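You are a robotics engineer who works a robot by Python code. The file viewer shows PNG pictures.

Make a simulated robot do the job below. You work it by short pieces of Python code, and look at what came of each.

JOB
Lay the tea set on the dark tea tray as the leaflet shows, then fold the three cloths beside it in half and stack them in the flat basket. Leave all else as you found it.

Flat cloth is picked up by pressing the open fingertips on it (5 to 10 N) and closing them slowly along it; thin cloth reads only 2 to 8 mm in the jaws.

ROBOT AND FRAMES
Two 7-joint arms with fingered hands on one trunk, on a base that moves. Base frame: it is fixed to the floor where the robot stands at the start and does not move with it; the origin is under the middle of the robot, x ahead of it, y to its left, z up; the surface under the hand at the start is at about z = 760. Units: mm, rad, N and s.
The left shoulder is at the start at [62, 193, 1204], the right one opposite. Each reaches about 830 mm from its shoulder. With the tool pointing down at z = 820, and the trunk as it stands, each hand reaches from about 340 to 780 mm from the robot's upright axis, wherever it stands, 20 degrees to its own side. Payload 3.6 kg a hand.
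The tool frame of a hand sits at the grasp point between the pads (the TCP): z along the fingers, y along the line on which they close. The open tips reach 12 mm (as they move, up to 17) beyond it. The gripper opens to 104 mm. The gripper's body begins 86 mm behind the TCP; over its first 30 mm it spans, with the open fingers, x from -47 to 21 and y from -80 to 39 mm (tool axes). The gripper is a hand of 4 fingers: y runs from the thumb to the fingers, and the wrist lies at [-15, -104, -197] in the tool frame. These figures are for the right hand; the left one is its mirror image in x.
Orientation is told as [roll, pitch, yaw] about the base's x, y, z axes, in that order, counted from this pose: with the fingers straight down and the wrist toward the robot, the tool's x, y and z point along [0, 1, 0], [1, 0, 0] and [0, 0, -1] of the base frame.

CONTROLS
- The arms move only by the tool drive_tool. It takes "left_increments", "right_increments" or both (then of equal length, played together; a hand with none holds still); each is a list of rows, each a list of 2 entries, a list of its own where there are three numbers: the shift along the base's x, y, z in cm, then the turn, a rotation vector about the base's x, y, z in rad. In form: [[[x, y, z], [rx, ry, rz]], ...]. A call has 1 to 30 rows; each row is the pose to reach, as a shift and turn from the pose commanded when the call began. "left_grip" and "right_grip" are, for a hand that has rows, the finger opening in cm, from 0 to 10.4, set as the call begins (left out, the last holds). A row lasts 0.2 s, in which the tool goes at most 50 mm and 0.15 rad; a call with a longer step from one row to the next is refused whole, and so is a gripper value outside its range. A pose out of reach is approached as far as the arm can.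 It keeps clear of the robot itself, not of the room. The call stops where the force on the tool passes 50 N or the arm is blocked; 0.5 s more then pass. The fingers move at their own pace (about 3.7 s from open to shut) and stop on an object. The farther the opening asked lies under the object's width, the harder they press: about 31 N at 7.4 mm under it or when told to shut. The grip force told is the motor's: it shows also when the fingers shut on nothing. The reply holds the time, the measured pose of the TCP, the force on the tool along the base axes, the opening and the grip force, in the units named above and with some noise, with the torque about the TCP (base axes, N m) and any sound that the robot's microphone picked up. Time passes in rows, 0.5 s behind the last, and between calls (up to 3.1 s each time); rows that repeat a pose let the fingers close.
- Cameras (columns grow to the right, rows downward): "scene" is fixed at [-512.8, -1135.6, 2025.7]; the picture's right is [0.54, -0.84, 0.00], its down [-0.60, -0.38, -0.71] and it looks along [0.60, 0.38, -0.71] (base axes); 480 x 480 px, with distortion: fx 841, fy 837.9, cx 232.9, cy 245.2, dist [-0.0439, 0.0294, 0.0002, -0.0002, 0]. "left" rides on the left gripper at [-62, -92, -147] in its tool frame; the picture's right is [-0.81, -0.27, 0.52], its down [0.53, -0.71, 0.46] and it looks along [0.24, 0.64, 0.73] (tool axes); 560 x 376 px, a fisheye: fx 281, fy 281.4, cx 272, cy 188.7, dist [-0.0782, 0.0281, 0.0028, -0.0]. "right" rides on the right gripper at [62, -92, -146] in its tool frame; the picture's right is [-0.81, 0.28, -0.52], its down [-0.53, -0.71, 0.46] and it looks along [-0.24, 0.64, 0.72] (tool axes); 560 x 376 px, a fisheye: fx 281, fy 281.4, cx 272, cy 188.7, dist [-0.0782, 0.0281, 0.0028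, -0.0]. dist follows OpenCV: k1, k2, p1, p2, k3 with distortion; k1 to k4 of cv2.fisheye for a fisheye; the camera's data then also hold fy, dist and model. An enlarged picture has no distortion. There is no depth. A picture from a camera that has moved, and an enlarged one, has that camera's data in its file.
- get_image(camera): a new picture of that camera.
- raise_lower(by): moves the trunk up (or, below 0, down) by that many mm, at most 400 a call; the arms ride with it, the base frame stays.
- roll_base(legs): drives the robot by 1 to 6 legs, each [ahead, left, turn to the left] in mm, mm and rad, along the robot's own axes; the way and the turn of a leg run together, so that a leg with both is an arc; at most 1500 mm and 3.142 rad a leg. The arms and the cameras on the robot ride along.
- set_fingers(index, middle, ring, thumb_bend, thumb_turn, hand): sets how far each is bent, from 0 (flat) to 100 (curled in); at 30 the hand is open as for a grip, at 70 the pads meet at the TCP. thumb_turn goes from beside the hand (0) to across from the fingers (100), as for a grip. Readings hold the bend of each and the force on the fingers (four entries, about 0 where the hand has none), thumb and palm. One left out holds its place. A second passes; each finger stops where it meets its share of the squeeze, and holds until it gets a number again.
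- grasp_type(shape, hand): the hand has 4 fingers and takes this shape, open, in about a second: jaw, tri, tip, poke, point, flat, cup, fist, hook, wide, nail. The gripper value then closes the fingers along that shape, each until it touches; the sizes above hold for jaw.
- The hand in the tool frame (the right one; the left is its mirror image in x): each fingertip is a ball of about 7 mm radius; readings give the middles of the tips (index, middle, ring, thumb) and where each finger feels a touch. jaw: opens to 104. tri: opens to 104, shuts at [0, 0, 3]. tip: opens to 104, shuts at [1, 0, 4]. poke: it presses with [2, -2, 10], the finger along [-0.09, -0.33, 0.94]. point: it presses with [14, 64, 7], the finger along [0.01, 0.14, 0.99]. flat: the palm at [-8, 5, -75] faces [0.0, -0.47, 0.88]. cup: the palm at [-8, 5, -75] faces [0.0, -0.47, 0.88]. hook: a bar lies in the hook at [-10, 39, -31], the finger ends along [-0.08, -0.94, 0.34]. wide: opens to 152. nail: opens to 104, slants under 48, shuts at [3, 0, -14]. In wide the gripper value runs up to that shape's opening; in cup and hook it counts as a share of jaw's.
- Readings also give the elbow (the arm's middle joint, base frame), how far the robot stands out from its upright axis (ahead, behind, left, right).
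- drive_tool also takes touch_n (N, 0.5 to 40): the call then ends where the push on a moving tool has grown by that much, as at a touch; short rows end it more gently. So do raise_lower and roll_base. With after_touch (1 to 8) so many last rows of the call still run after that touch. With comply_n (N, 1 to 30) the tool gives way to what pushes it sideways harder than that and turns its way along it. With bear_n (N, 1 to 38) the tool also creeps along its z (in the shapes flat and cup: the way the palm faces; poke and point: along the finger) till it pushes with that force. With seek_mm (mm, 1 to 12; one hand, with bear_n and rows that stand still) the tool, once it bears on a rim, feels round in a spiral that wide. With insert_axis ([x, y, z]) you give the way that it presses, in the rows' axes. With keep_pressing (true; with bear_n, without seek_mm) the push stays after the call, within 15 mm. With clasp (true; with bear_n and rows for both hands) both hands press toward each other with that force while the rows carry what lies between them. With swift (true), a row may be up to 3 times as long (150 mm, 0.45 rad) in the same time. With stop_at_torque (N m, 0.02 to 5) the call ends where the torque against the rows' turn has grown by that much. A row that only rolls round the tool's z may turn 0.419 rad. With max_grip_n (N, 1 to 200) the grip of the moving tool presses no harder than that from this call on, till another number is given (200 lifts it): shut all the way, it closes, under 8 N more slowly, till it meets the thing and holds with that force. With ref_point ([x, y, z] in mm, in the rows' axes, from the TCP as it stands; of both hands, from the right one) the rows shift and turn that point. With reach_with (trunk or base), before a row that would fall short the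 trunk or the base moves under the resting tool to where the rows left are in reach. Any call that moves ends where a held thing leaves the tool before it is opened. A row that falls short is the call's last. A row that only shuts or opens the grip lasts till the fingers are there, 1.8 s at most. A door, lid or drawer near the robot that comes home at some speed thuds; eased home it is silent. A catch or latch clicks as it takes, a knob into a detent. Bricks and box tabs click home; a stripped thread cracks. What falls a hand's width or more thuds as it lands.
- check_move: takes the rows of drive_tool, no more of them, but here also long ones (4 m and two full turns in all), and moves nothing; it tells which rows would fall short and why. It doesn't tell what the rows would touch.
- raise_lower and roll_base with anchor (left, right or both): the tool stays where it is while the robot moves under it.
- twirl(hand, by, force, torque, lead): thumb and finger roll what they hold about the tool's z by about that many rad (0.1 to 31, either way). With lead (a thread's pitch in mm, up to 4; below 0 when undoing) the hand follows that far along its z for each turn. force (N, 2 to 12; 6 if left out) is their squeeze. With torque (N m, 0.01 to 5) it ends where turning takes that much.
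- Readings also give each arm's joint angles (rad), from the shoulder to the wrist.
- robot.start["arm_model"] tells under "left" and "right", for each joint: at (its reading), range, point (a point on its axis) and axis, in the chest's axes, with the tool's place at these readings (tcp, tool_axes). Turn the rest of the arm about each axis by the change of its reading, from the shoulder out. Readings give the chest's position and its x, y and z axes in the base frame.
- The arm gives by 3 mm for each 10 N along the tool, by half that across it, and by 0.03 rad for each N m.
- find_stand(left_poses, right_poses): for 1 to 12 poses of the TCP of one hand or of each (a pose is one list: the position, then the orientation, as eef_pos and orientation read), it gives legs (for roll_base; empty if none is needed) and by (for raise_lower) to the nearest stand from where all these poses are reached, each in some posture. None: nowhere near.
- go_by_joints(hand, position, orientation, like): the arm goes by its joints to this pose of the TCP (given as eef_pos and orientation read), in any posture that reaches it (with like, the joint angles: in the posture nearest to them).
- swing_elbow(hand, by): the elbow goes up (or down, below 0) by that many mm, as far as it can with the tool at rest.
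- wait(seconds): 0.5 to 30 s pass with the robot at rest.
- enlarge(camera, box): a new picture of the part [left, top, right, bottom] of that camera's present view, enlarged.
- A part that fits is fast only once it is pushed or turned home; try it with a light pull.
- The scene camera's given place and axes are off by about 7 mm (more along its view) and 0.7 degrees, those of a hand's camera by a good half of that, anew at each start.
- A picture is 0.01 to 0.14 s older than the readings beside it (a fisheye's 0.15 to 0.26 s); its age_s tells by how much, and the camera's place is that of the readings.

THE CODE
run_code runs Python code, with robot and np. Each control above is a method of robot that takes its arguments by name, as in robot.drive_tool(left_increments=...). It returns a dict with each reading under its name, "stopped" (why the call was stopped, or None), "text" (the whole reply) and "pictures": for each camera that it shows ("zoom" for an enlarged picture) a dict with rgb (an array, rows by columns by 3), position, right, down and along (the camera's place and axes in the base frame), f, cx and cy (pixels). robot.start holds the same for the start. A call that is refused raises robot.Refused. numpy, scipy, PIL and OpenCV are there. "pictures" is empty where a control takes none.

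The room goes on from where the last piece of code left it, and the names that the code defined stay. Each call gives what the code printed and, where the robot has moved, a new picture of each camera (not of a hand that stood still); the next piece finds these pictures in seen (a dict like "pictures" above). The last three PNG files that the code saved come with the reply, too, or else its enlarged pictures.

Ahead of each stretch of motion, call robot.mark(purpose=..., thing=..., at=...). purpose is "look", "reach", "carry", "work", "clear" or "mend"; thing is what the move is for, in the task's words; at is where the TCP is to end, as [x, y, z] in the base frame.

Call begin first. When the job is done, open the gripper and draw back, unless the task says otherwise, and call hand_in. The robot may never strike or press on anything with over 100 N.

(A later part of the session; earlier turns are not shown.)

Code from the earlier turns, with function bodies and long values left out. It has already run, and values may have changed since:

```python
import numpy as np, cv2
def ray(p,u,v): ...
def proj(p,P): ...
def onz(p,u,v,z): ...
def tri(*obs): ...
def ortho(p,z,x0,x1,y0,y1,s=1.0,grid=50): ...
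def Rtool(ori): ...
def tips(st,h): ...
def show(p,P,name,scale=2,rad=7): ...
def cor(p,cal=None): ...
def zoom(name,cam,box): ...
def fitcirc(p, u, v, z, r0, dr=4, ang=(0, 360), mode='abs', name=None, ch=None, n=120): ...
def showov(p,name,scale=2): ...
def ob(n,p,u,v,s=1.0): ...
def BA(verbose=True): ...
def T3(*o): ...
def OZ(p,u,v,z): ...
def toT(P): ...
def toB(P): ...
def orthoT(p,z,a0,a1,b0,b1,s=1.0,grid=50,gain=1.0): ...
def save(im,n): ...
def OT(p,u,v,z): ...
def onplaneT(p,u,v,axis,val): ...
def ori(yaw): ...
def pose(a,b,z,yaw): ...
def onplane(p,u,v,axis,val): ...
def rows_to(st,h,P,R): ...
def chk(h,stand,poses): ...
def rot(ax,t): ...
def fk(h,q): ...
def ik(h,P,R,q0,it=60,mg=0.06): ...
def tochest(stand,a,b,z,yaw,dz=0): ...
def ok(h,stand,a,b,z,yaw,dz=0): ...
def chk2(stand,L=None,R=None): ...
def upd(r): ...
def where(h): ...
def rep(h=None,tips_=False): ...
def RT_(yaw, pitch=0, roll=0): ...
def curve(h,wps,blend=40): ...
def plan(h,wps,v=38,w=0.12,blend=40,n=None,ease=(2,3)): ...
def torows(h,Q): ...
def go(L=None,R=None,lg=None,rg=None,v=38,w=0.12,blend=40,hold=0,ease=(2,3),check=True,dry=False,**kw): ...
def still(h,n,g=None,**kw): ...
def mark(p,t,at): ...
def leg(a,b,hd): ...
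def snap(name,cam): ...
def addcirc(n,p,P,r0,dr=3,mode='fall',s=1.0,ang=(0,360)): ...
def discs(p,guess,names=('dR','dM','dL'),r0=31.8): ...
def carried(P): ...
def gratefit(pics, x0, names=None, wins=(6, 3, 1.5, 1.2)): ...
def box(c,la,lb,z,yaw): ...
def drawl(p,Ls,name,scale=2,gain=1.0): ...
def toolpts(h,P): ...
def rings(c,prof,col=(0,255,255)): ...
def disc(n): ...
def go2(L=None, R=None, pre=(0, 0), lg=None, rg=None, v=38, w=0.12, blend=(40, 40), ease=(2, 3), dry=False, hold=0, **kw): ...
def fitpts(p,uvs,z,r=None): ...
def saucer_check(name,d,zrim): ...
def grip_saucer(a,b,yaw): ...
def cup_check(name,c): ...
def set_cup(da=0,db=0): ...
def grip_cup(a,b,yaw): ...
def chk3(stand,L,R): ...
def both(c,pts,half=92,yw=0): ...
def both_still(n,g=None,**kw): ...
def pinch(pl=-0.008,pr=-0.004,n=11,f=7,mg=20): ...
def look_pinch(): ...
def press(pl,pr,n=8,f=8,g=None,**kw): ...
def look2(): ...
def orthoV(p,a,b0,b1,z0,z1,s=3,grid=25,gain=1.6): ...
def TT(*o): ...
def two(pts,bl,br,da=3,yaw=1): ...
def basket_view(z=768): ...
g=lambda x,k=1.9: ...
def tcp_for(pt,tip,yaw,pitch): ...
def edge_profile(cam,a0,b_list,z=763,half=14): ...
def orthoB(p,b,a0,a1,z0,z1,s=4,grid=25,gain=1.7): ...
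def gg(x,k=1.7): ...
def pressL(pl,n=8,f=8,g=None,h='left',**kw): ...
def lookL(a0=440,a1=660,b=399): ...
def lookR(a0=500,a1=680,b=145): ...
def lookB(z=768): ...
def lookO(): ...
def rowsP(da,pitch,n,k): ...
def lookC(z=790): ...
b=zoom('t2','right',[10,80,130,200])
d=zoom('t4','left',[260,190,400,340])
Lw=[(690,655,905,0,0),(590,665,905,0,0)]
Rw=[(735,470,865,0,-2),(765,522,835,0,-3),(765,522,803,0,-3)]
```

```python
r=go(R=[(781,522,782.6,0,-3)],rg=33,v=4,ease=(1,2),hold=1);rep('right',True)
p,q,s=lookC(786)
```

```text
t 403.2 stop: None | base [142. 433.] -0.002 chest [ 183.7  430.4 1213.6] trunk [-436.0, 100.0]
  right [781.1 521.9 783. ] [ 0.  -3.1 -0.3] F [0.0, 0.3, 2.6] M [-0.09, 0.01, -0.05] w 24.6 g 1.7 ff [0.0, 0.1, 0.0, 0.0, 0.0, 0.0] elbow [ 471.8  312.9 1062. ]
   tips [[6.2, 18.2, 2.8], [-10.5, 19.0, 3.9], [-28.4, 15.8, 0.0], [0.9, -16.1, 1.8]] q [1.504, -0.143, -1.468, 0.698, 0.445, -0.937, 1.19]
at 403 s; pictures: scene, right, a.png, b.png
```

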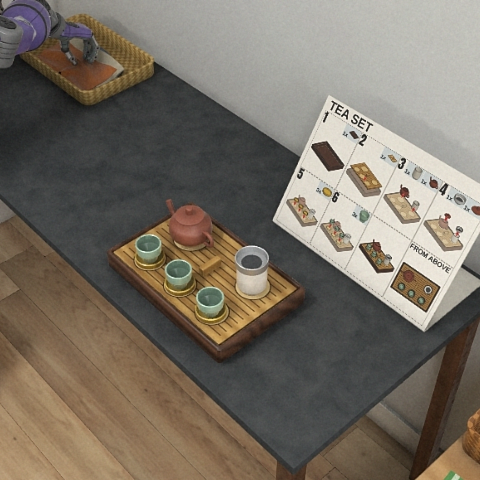

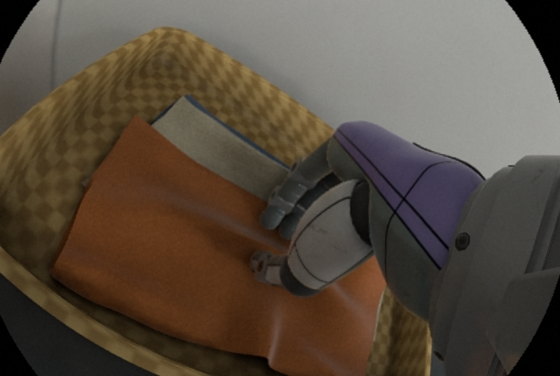

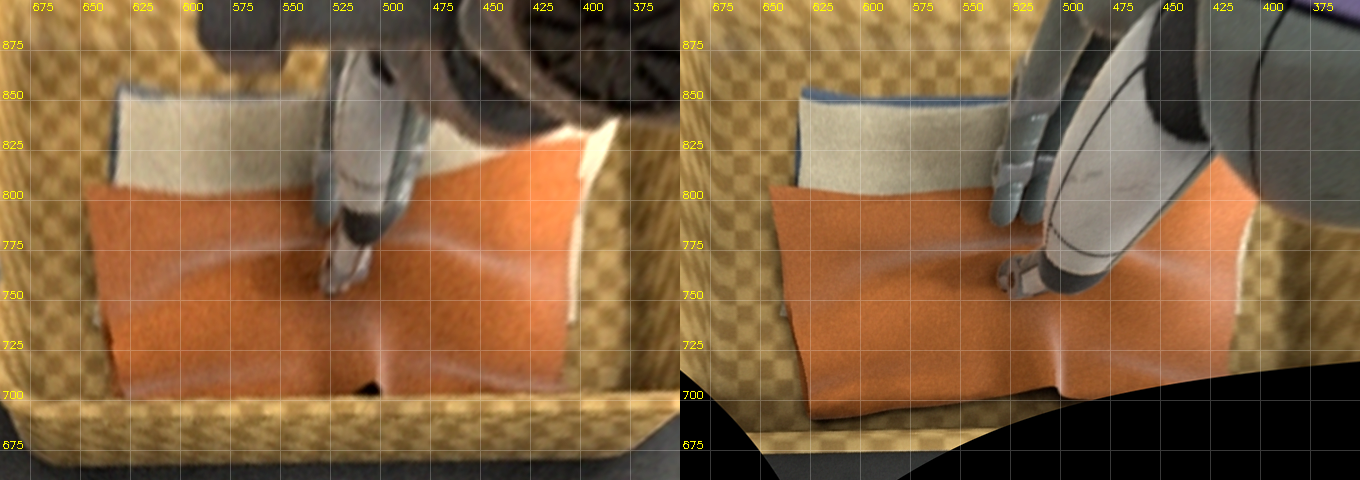

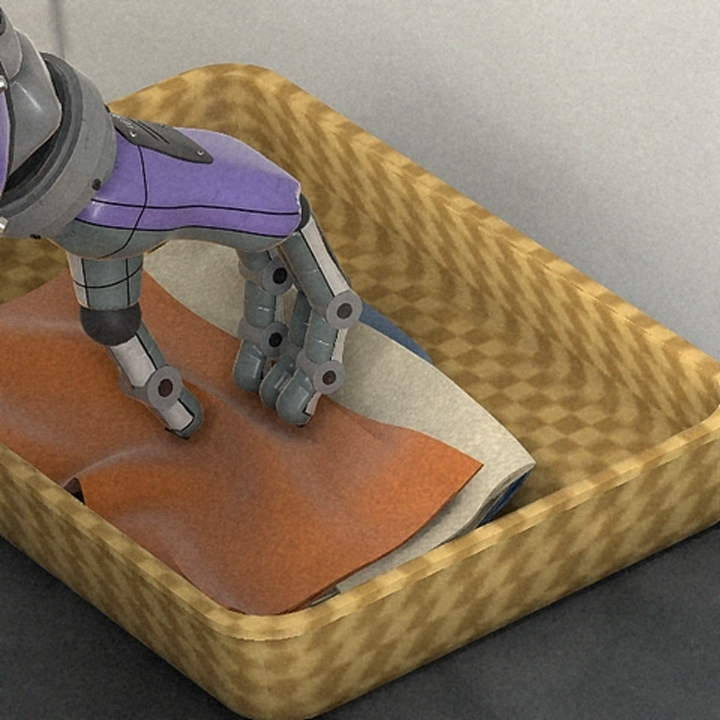

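```python
r=robot.get_image(camera='right');print([ (k,r[k]) for k in r if k.startswith('right_') and k.split('_',1)[1] in('eef_pos','gripper_width','gripper_force','fingertips','wrist_force','torque')]);print(r['text'][:200])
e=zoom('t5','right',[130,170,340,376]);save(gg(e,1.9),'a.png')
```

```text
[]
taken
at 403 s; pictures: a.png
```

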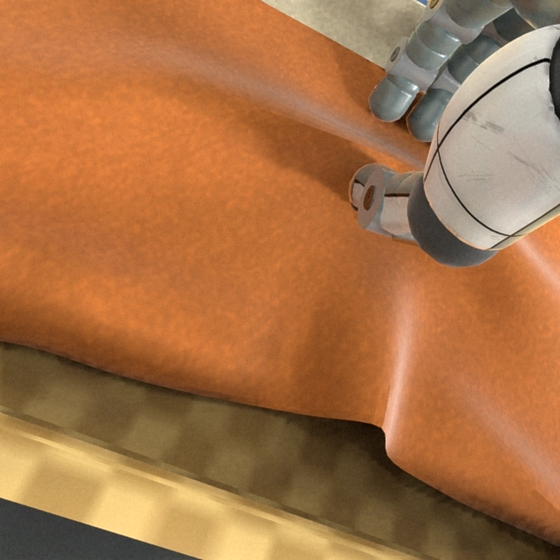

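```python
mark('mend','orange cloth',(765,522,785))
r=go(R=[(779,522,785,0,-10),(766,522,785,0,-10)],v=3.5,w=0.06,blend=2,ease=(1,2),hold=1);rep('right',True)
p,q,s=lookC(786)
```

```text
t 405.1 stop: None | base [142. 433.] -0.002 chest [ 183.6  430.4 1213.6] trunk [-436.0, 100.0]
  right [766.6 521.4 786. ] [ 0.  -9.9  0.2] F [1.2, -0.1, 5.3] M [-0.03, 0.12, -0.05] w 35.1 g 0.0 ff [0.0, 0.1, 0.0, 0.1, 0.0, 0.1] elbow [ 469.6  280.  1046. ]
   tips [[6.2, 23.0, 3.6], [-11.2, 23.4, 4.9], [-28.2, 22.5, -0.3], [-0.2, -24.7, 2.8]] q [1.463, -0.038, -1.518, 0.955, 0.246, -1.019, 1.389]
at 405 s; pictures: scene, right, a.png, b.png
```

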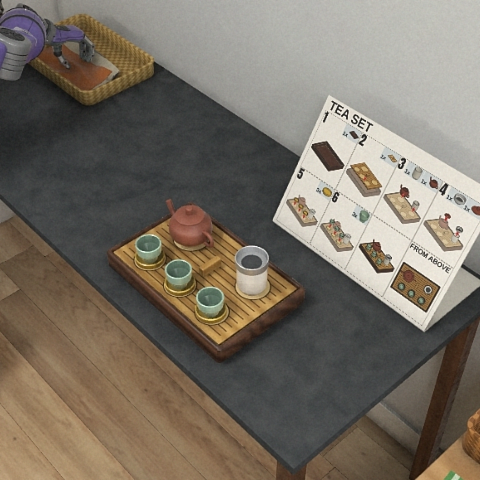

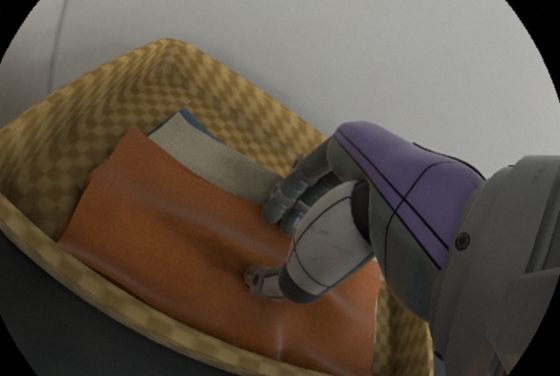

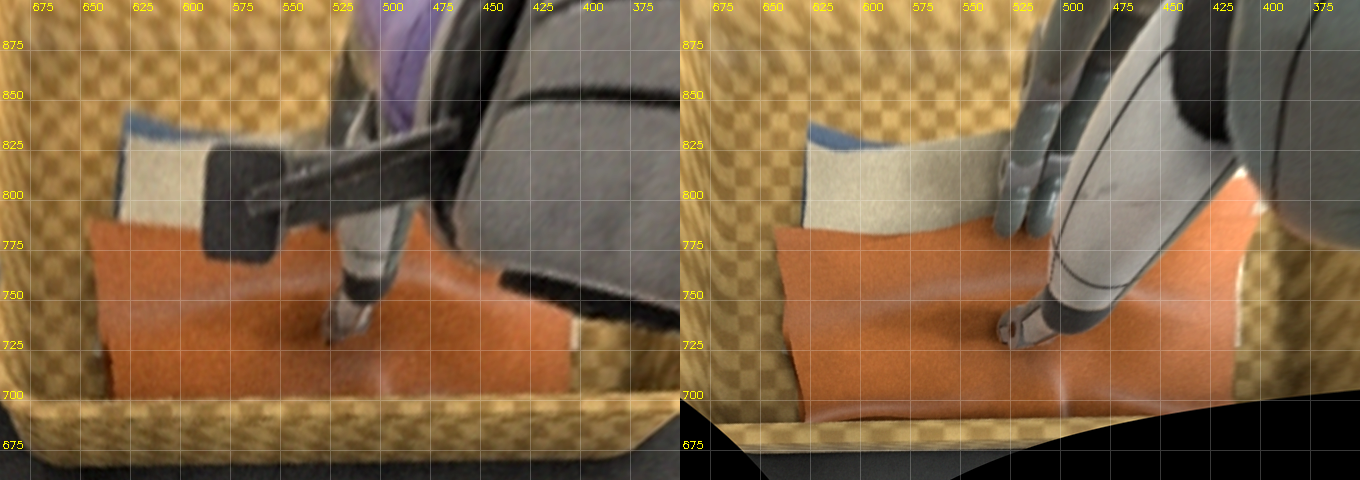

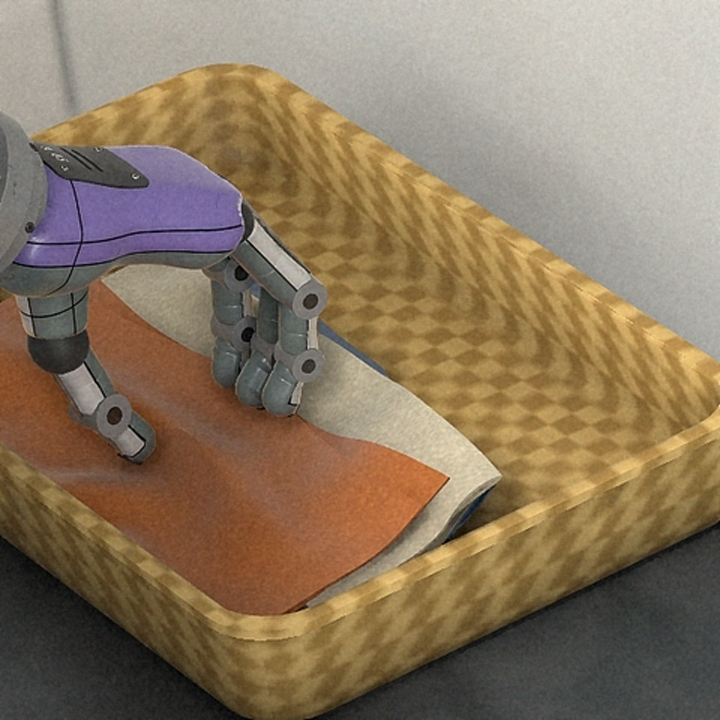

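```python
tip=(-3,27,4.3)
A=tcp_for((779,520,797),tip,0,12);B=tcp_for((779,520,774),tip,0,12);print(A,B)
mark('mend','stack of cloths',tuple(B))
r=go(R=[(766,521.5,797,0,-6),(*A,0,12)],rg=41,v=7,w=0.09,blend=4,ease=(1,2));rep('right',True)
r=go(R=[(*B,0,12)],v=4,ease=(1,1),touch_n=2.5);rep('right',True)
p,q,s=lookC(786)
```

```text
[753.5 523.  806.8] [753.5 523.  783.8]
t 406.8 stop: None | base [142. 433.] -0.002 chest [ 184.   430.5 1213.1] trunk [-436.0, 100.0]
  right [752.1 523.7 805.3] [ 0.  11.8  0.1] F [0.1, 0.5, 0.8] M [-0.09, 0.05, -0.04] w 41.5 g 0.1 ff [0.0, 0.0, 0.0, 0.0, 0.0, 0.0] elbow [ 481.3  319.7 1086. ]
   tips [[5.9, 26.3, 3.9], [-11.1, 28.1, 4.2], [-28.6, 28.5, 0.3], [-0.3, -28.6, 2.8]] q [1.585, -0.168, -1.4, 0.649, 0.77, -1.103, 0.944]
t 408.7 stop: stopped in row 6 (right hand): the force on the tool changed by as much as was asked; the commanded pose now lies on the row's line, as far along as the tool got | base [142. 433.] -0.002 chest [ 183.6  430.5 1213.1] trunk [-436.0, 100.0]
  right [754.1 522.4 789. ] [-0.1 12.3 -0.1] F [-0.3, 0.5, 3.8] M [-0.04, -0.07, -0.01] w 39.7 g 0.1 ff [0.1, 0.1, 0.0, 0.0, 0.1, 0.0] elbow [ 474.5  336.5 1083. ]
   tips [[6.0, 25.9, 4.1], [-10.6, 26.8, 3.6], [-28.6, 28.5, 0.3], [-0.3, -28.6, 2.8]] q [1.567, -0.225, -1.386, 0.51, 0.777, -1.038, 0.885]
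at 409 s; pictures: scene, right, a.png, b.png
```

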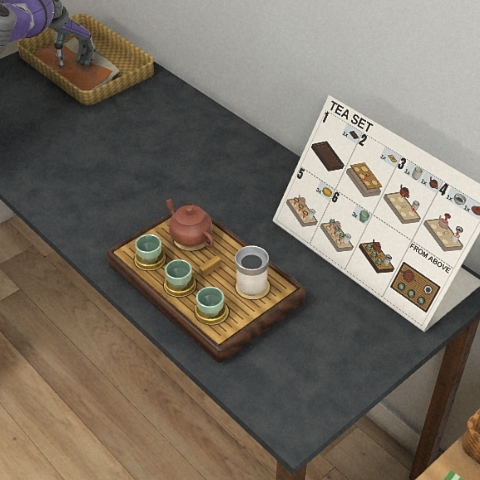

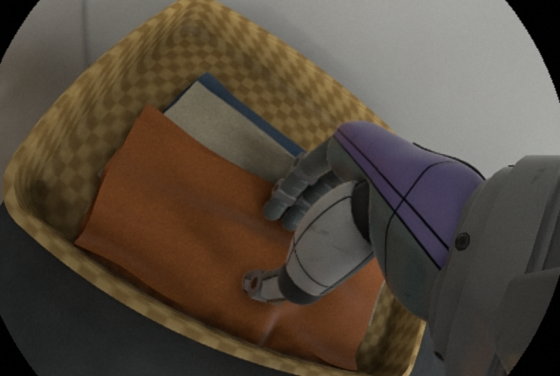

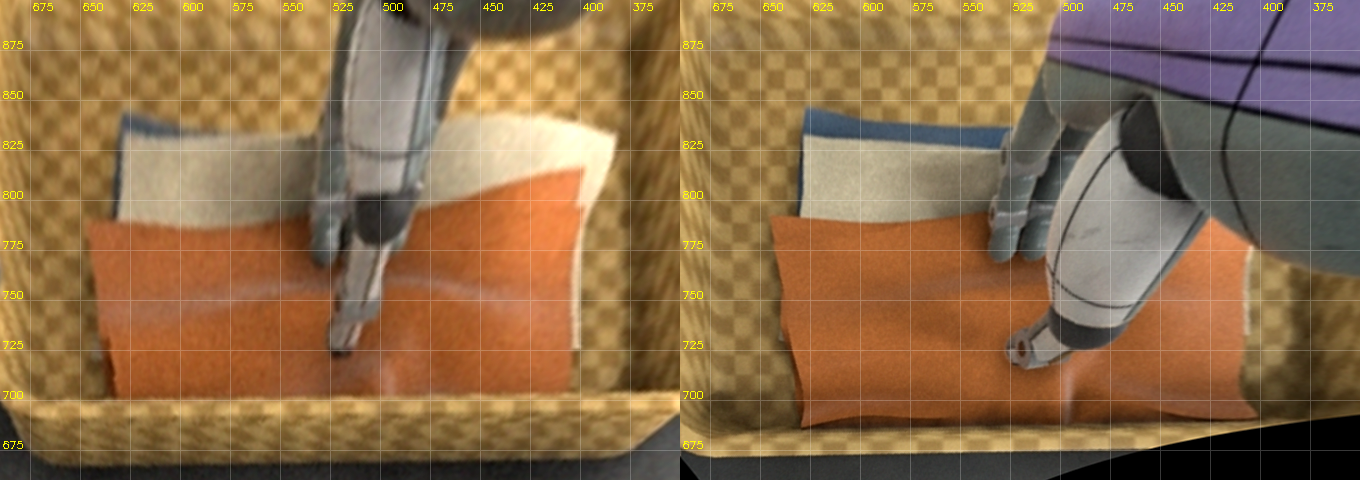

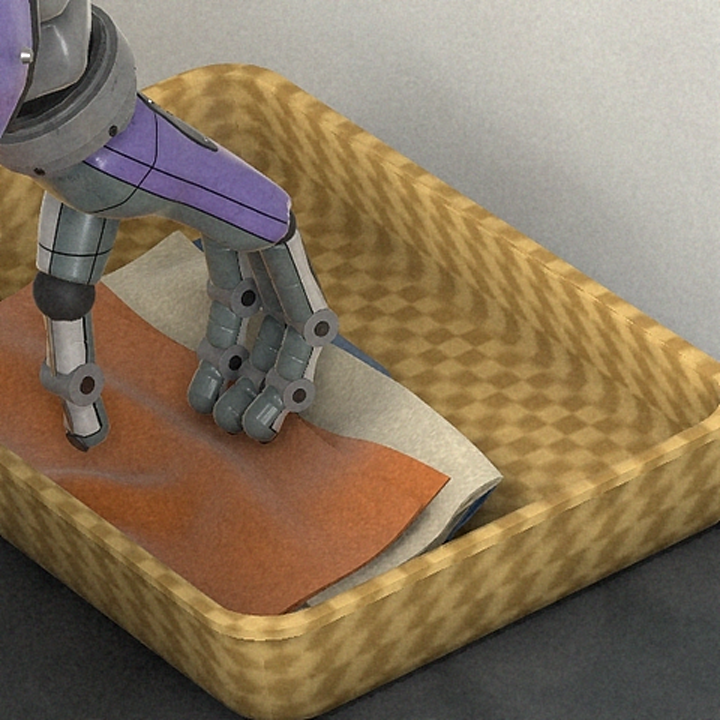

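```python
tip=(-3,26.5,3.9)
W=[(*tcp_for((779+d,519.5,779.4),tip,0,pt),0,pt) for d,pt in((11,9),(22,6),(34,3))]
go(R=W,v=4,blend=5,dry=True)
r=go(R=W,v=4,blend=5,ease=(1,2),hold=1);rep('right',True)
p,q,s=lookC(786)
```

```text
11 rows ['every row is in reach']
t 411.1 stop: None | base [142. 433.] -0.002 chest [ 183.7  430.4 1213.1] trunk [-436.0, 100.0]
  right [786.1 522.7 785. ] [ 0.2  3.  -0.2] F [-1.0, 0.6, 3.2] M [-0.12, -0.01, -0.06] w 41.5 g 0.0 ff [0.0, 0.1, 0.0, 0.1, 0.1, 0.1] elbow [ 468.7  349.4 1081. ]
   tips [[5.7, 28.4, 4.1], [-11.2, 27.6, 4.0], [-28.6, 28.5, 0.3], [-0.3, -28.6, 2.8]] q [1.557, -0.265, -1.429, 0.414, 0.658, -0.871, 0.963]
at 411 s; pictures: scene, right, a.png, b.png
```

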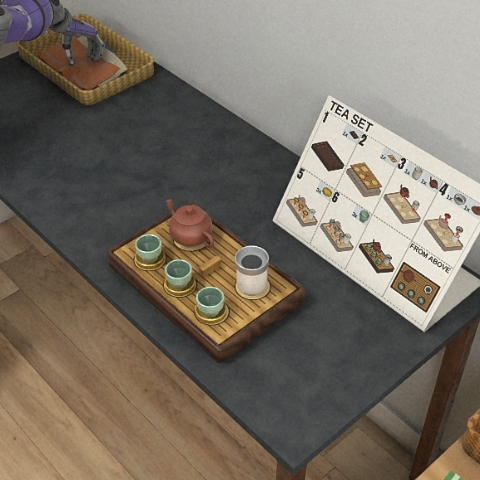

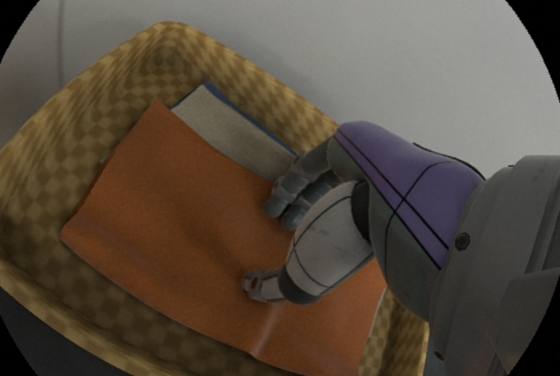

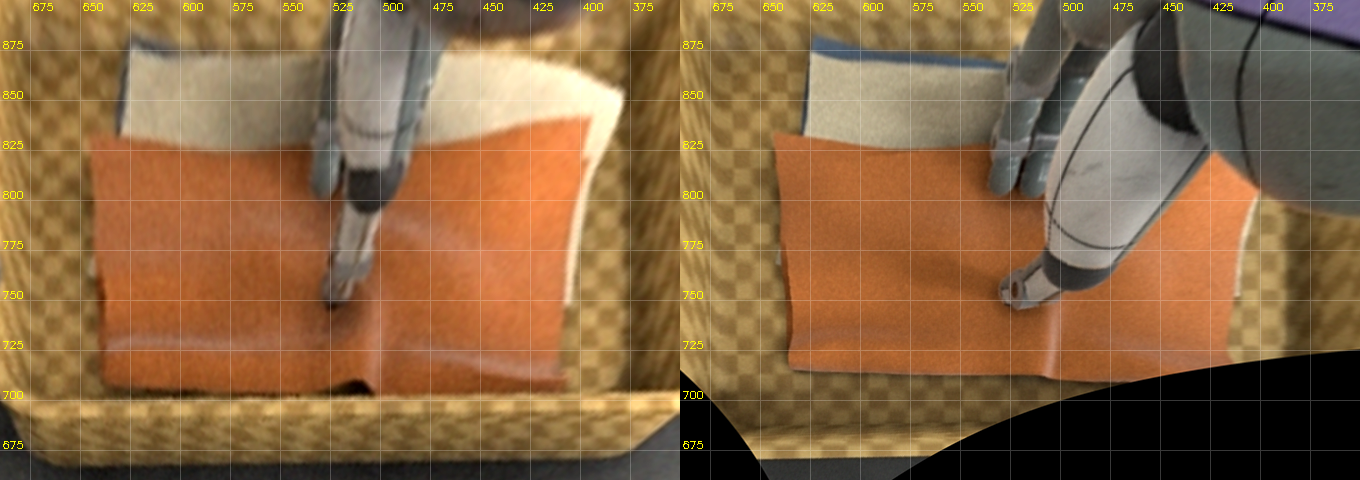

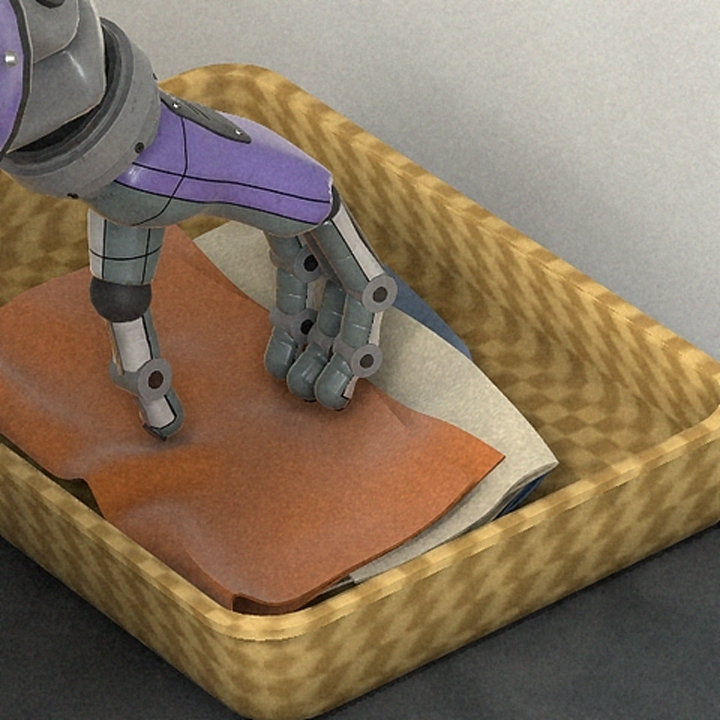

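```python
mark('clear','stack of cloths',(640,420,900))
Rw=[(778,520,825,0,-1),(720,480,885,0,-2),(640,420,905,0,0)]
go2(R=Rw,v=20,blend=(0,[15,30]),dry=True)
r=go(R=Rw[:1],v=12,ease=(2,1))
r=go2(R=Rw[1:],rg=100,v=18,blend=(0,30),hold=1);rep()
p,q,s=lookC(786)
```

```text
14 rows ['every row is in reach']
t 415.8 stop: None | base [142. 433.] -0.002 chest [ 184.   430.4 1213. ] trunk [-436.0, 100.0]
  left [590.7 664.9 904.9] [-0.2  0.1  0.2] F [-0.1, -0.1, -0.2] M [0.01, -0.04, 0.01] w 98.9 g 0.0 ff [0.0, 0.0, 0.1, 0.0, 0.0, 0.1] elbow [272.5 838.5 989. ]
  right [640.6 419.8 903.9] [ 0.3 -0.1 -0.1] F [0.0, 0.3, 0.8] M [-0.05, 0.06, -0.03] w 95.4 g 0.0 ff [0.1, 0.0, 0.0, 0.0, 0.0, 0.0] elbow [ 470.5  122.3 1090. ]
at 416 s; pictures: scene, right, a.png, b.png
```

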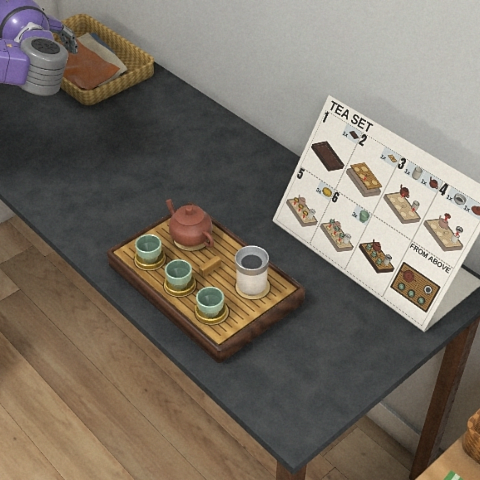

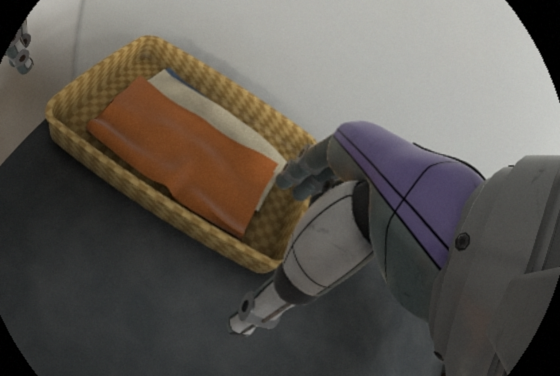

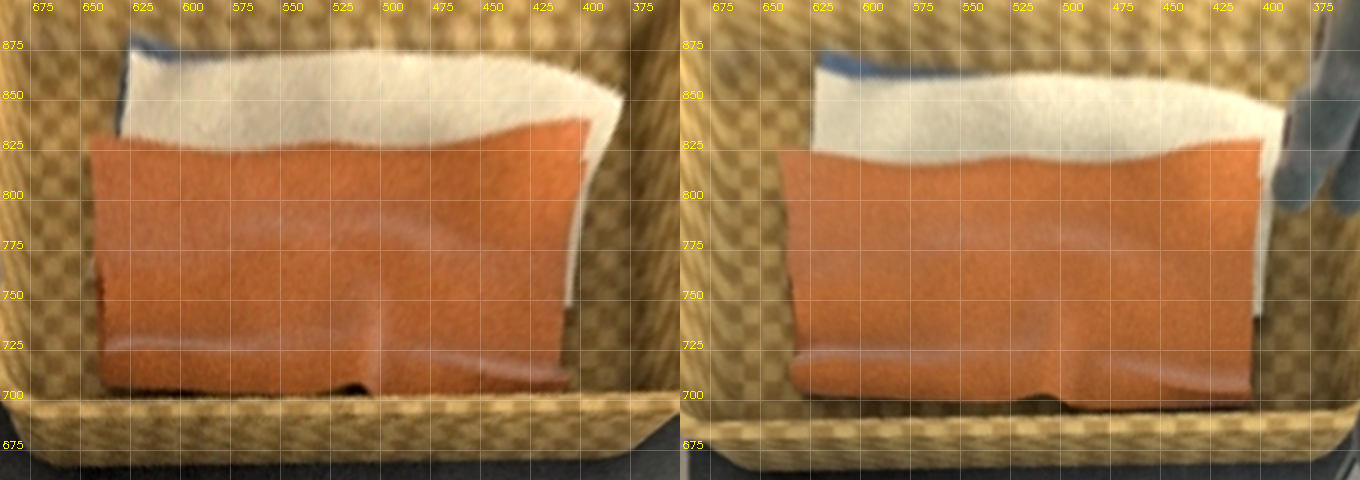

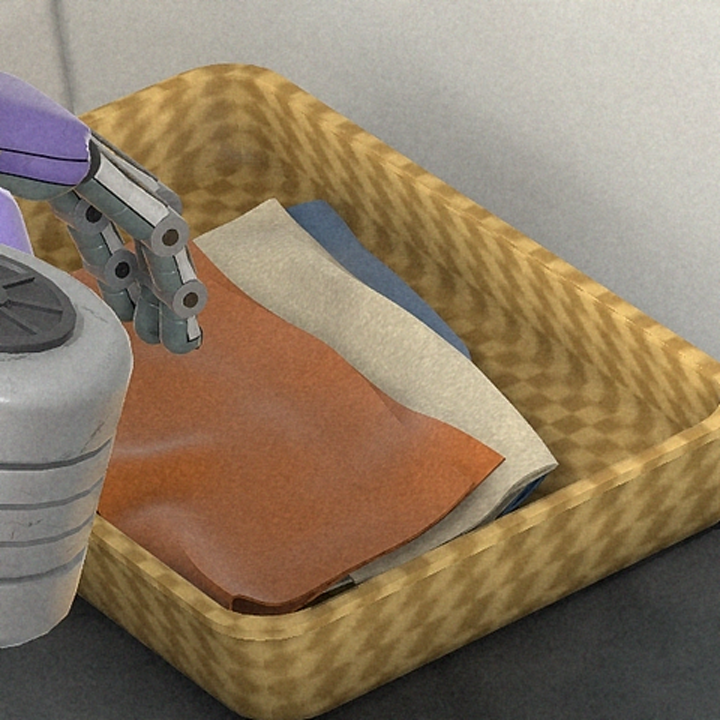

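```python
e=zoom('t5','right',[190,170,290,270]);b=zoom('t2','right',[60,70,160,170]);d=zoom('t4','left',[275,120,365,210]);c=zoom('t3','left',[400,40,490,130]);s2=zoom('sc2','scene',[75,68,115,108])
save(np.vstack([np.hstack([gg(b,1.7),gg(e,1.7)]),np.hstack([gg(d,2.2),gg(c,2.2)])]),'a.png');save(cv2.resize(gg(s2,1.6),(720,720),interpolation=cv2.INTER_CUBIC),'b.png')
```

```text
at 416 s; pictures: a.png, b.png
```

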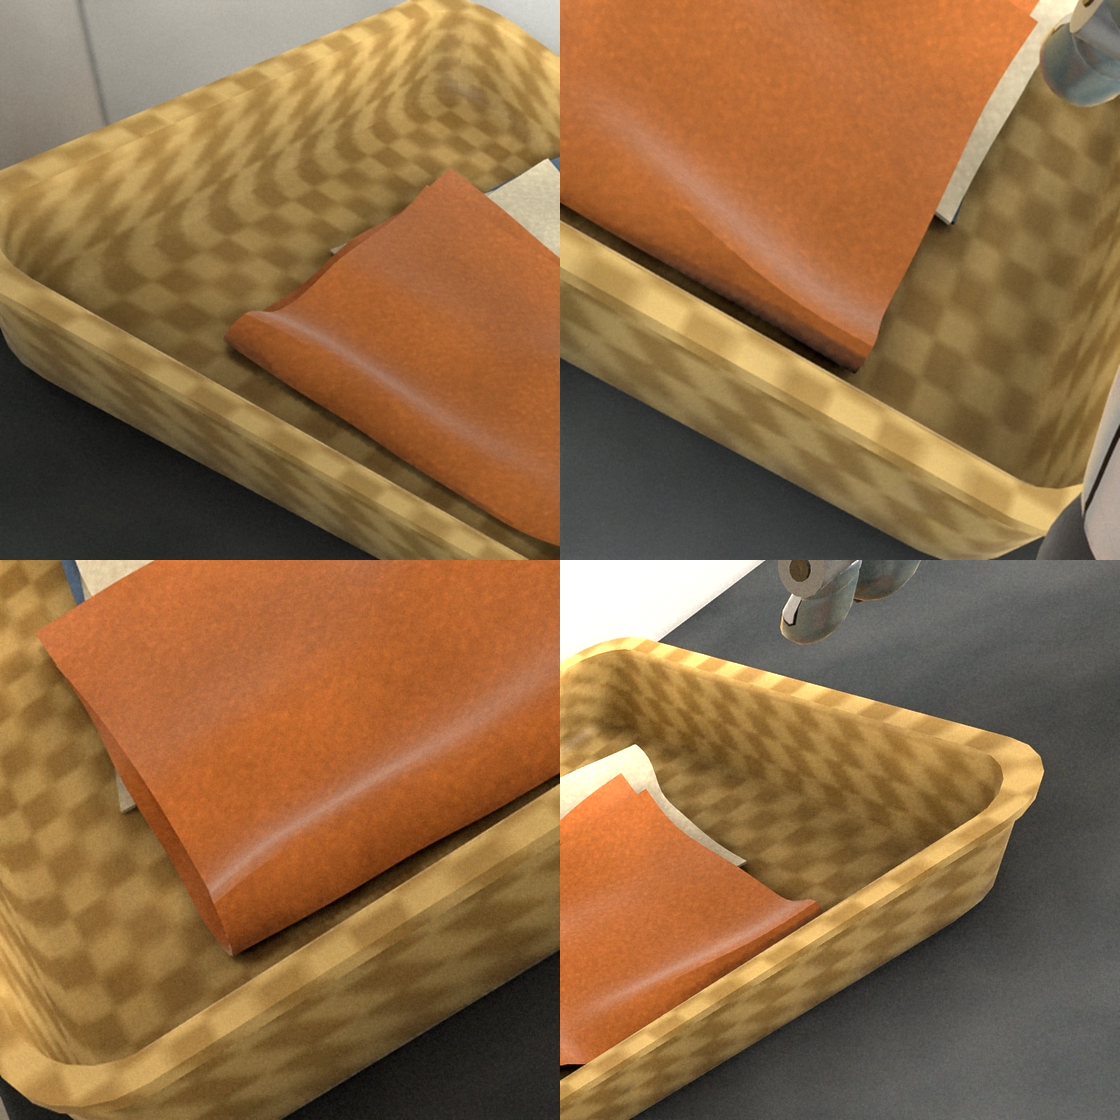

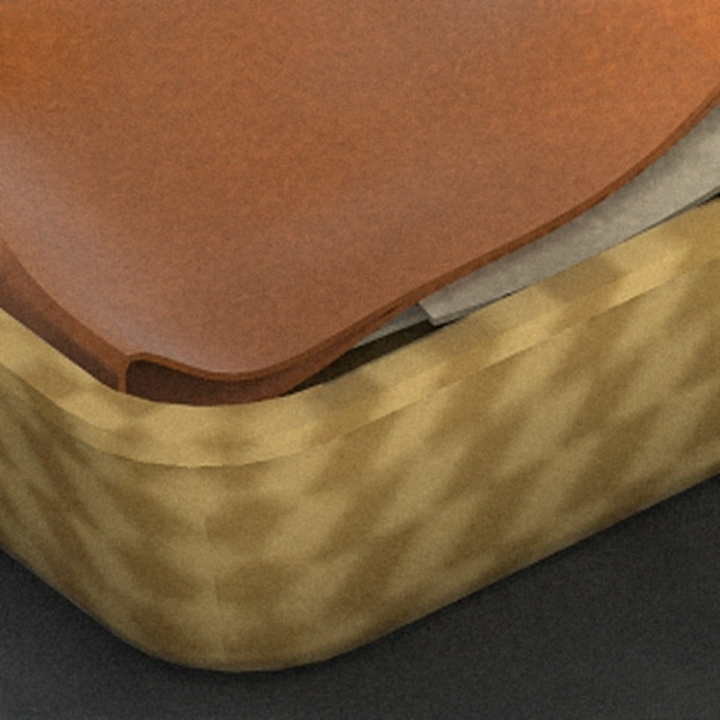

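```python
k=1/1.5
print('loop crest L',TT((b,252,312),(d,212,333)),'fold foot L',TT((b,228,345),(d,234,395)))
print('loop crest R',TT((e,310,345),(c,252,340),(s2,128*k,355*k)))
print('cream top corner R',TT((e,388,223),(c,182,305),(s2,437*k,323*k)))
print('cream bottom corner L',TT((b,332,252),(d,121,252)))
print('orange far corner L',TT((b,450,168),(d,38,73)))
print('orange far corner R',TT((c,62,214),(s,504*k,457*k)))
print('cream fold R',TT((c,77,185),(s,557*k,464*k)),'cream fold L',TT((b,549,159),(s,274*k,198*k)))
print('blue fold L',OT(s,320*k,200*k,778),'blue mid',OT(s,468*k,350*k,775))
print('cream bottom edge R',OT(s2,352*k,345*k,769))
```

```text
loop crest L (array([721. , 635.8, 785.7]), [2.5, 2.5]) fold foot L (array([714.8, 639.6, 771. ]), [2.7, 2.7])
loop crest R (array([709.1, 404.6, 784.1]), [3.7, 2.4, 1.4])
cream top corner R (array([755.4, 395.8, 772.5]), [3.7, 2.1, 1.9])
cream bottom corner L (array([773.1, 648.2, 768.5]), [2.5, 2.5])
orange far corner L (array([836.1, 645.1, 778.7]), [2.0, 2.0])
orange far corner R (array([828.4, 400.5, 793.8]), [0.6, 0.6])
cream fold R (array([840.8, 384.7, 793. ]), [0.7, 0.7]) cream fold L (array([875.1, 624.1, 781.7]), [2.4, 2.4])
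blue fold L [894.1 619.5 778. ] blue mid [877.3 495.4 775. ]
cream bottom edge R [747.8 405.8 769. ]
at 416 s; pictures: none, as the robot has not moved
```

```python
def chk(h,wps):
    rows=torows(h,plan(h,wps,45,0.12,20,None,(1,1)))
    t=robot.check_move(**{h+'_increments':rows})['text'].split('\n');print(h,wps[-1],[l[:260] for l in t if 'fingertips' not in l])
chk('right',[(740,425,940,0,-10),(870,425,935,2,-18)])
chk('right',[(740,425,940,0,-10),(880,425,930,2,-25)])
chk('right',[(760,425,900,0,-5),(855,425,815,1,-10)])
chk('left',[(740,620,940,0,-10),(890,620,925,3,-27)])
chk('right',[(760,430,850,0,4),(790,430,790,0,6),(815,430,788,0,3)])
```

```text
right (870, 425, 935, 2, -18) ['every row is in reach']
right (880, 425, 930, 2, -25) ['every row is in reach']
right (855, 425, 815, 1, -10) ['every row is in reach']
left (890, 620, 925, 3, -27) ['every row is in reach']
right (815, 430, 788, 0, 3) ['every row is in reach']
at 416 s; pictures: scene
```

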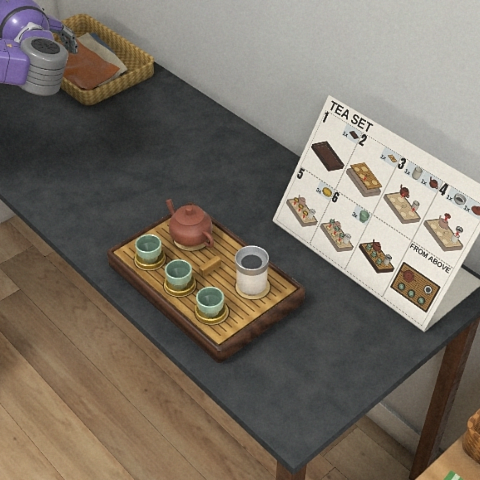

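```python
tip=(-3,27,4.2)
A=tcp_for((800,437,835),tip,0,8);B=tcp_for((800,437,803),tip,0,8);C=tcp_for((800,437,774),tip,0,8)
mark('mend','stack of cloths',tuple(C))
r=go2(R=[(720,436,885,0,4),(*A,0,8),(*B,0,8)],L=[(680,635,890,0,0),(728,620,850,0,0)],rg=41,lg=30,v=18,blend=(25,[25,15]));rep()
r=go(R=[(*C,0,8)],v=4,ease=(1,1),touch_n=2.8);rep('right',True)
w=where('right');print(w)
p,q,s=lookC(780)
```

```text
t 418.8 stop: None | base [142. 433.] -0.002 chest [ 184.1  430.5 1212.9] trunk [-436.0, 100.0]
  left [728.8 619.9 849.7] [0.2 0.  0.2] F [-0.6, -0.2, -0.1] M [0.04, -0.1, 0.04] w 28.1 g 0.1 ff [0.1, 0.0, 0.1, 0.0, 0.0, 0.0] elbow [370.9 755.1 976. ]
  right [773.8 440.7 811.1] [0.  7.9 0.2] F [0.3, 0.5, 0.7] M [-0.1, 0.07, -0.04] w 38.6 g 0.0 ff [0.0, 0.0, 0.0, 0.0, 0.0, 0.1] elbow [ 490.5  231.9 1078. ]
t 420.9 stop: stopped in row 8 (right hand): the force on the tool changed by as much as was asked; the commanded pose now lies on the row's line, as far along as the tool got | base [142. 433.] -0.002 chest [ 184.   430.4 1212.9] trunk [-436.0, 101.0]
  right [773.9 440.6 789.1] [-0.1  7.9  0.2] F [0.0, 0.5, 1.3] M [-0.08, 0.05, -0.03] w 39.1 g 0.1 ff [0.0, 0.0, 0.0, 0.1, 0.1, 0.1] elbow [ 485.8  241.1 1069. ]
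   tips [[6.2, 28.3, 3.9], [-11.1, 28.2, 4.6], [-27.6, 28.3, 0.3], [-0.1, -29.4, 3.3]] q [1.543, 0.086, -1.414, 0.883, 0.721, -1.04, 0.962]
(array([773.9, 440.6, 789.1]), array([-0.1,  7.9,  0.2]))
at 421 s; pictures: scene, right, left, a.png, b.png
```

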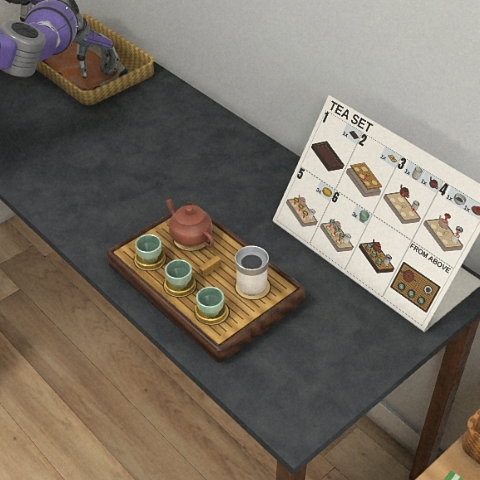

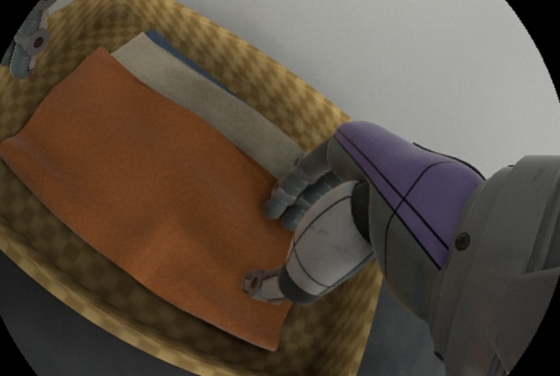

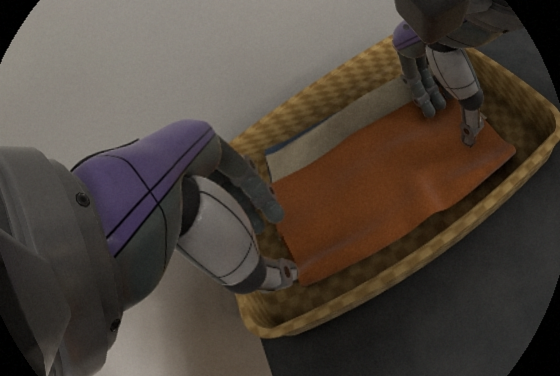

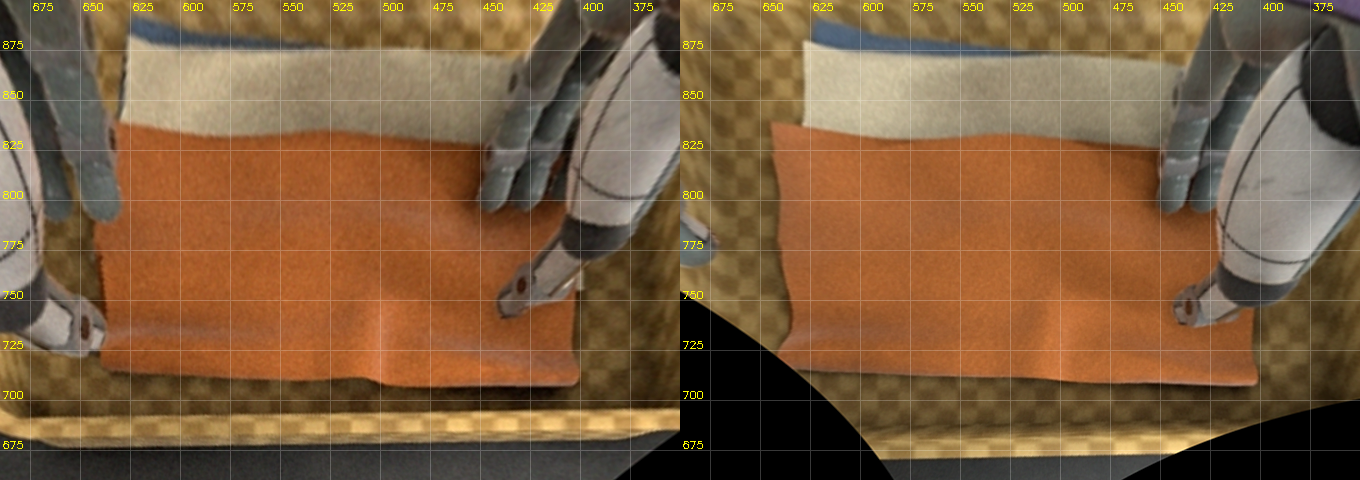

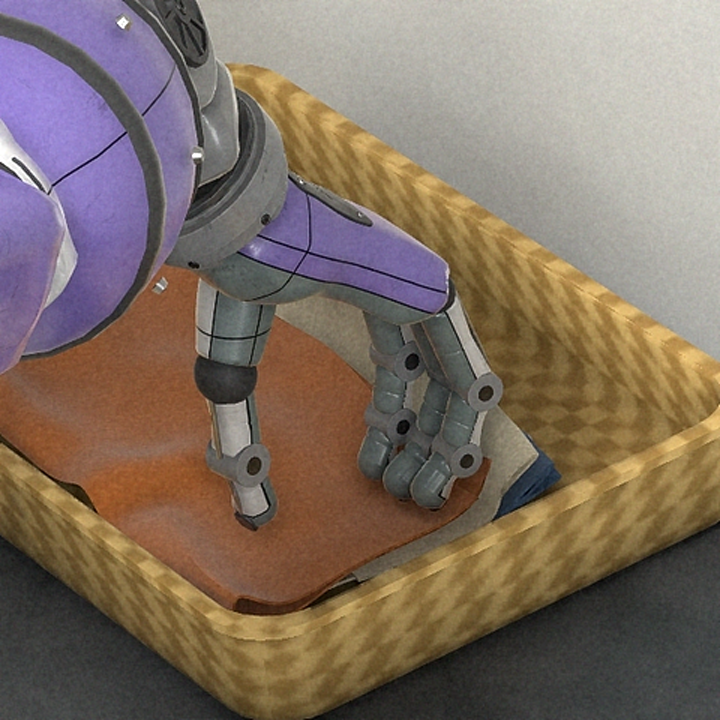

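```python
r=go(R=[(796,440.6,788.4,0,8)],v=4.5,ease=(1,2),hold=1);rep('right')
mark('reach','orange cloth',(740,522,815))
r=go2(R=[(794,440,815,0,6),(748,424,815,0,-3)],L=[(732,620,812,0,-3)],rg=30,v=11,blend=(10,12));rep()
p,q,s=lookC(778)
e=zoom('t5','right',[180,170,320,320]);b=zoom('t2','right',[0,40,140,180]);d=zoom('t4','left',[230,170,370,320]);c=zoom('t3','left',[430,50,560,180])
save(np.vstack([np.hstack([gg(b,1.9),gg(e,1.9)]),np.hstack([gg(d,2.4),gg(c,2.4)])]),'c.png')
```

```text
t 422.7 stop: None | base [142. 433.] -0.002 chest [ 184.   430.4 1212.9] trunk [-436.0, 101.0]
  right [795.7 439.5 788.7] [-0.1  8.  -0.3] F [-0.3, 0.6, 1.3] M [-0.12, 0.03, -0.06] w 40.6 g 0.0 ff [0.1, 0.0, 0.0, 0.1, 0.0, 0.0] elbow [ 487.8  270.6 1077. ]
t 424.9 stop: None | base [142. 433.] -0.002 chest [ 184.1  430.4 1212.9] trunk [-436.0, 101.0]
  left [732.3 619.8 811.7] [ 0.1 -2.9  0.2] F [0.1, 0.0, -0.1] M [0.01, 0.0, 0.0] w 28.1 g 0.0 ff [0.0, 0.0, 0.0, 0.0, 0.0, 0.0] elbow [355.5 750.7 963. ]
  right [748.  423.8 814.5] [ 0.3 -2.7 -0.1] F [-0.1, 0.3, 0.3] M [-0.05, 0.02, -0.04] w 31.9 g 0.0 ff [0.0, 0.0, 0.0, 0.1, 0.0, 0.0] elbow [ 473.8  173.2 1060. ]
at 425 s; pictures: scene, right, left, a.png, b.png, c.png
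```

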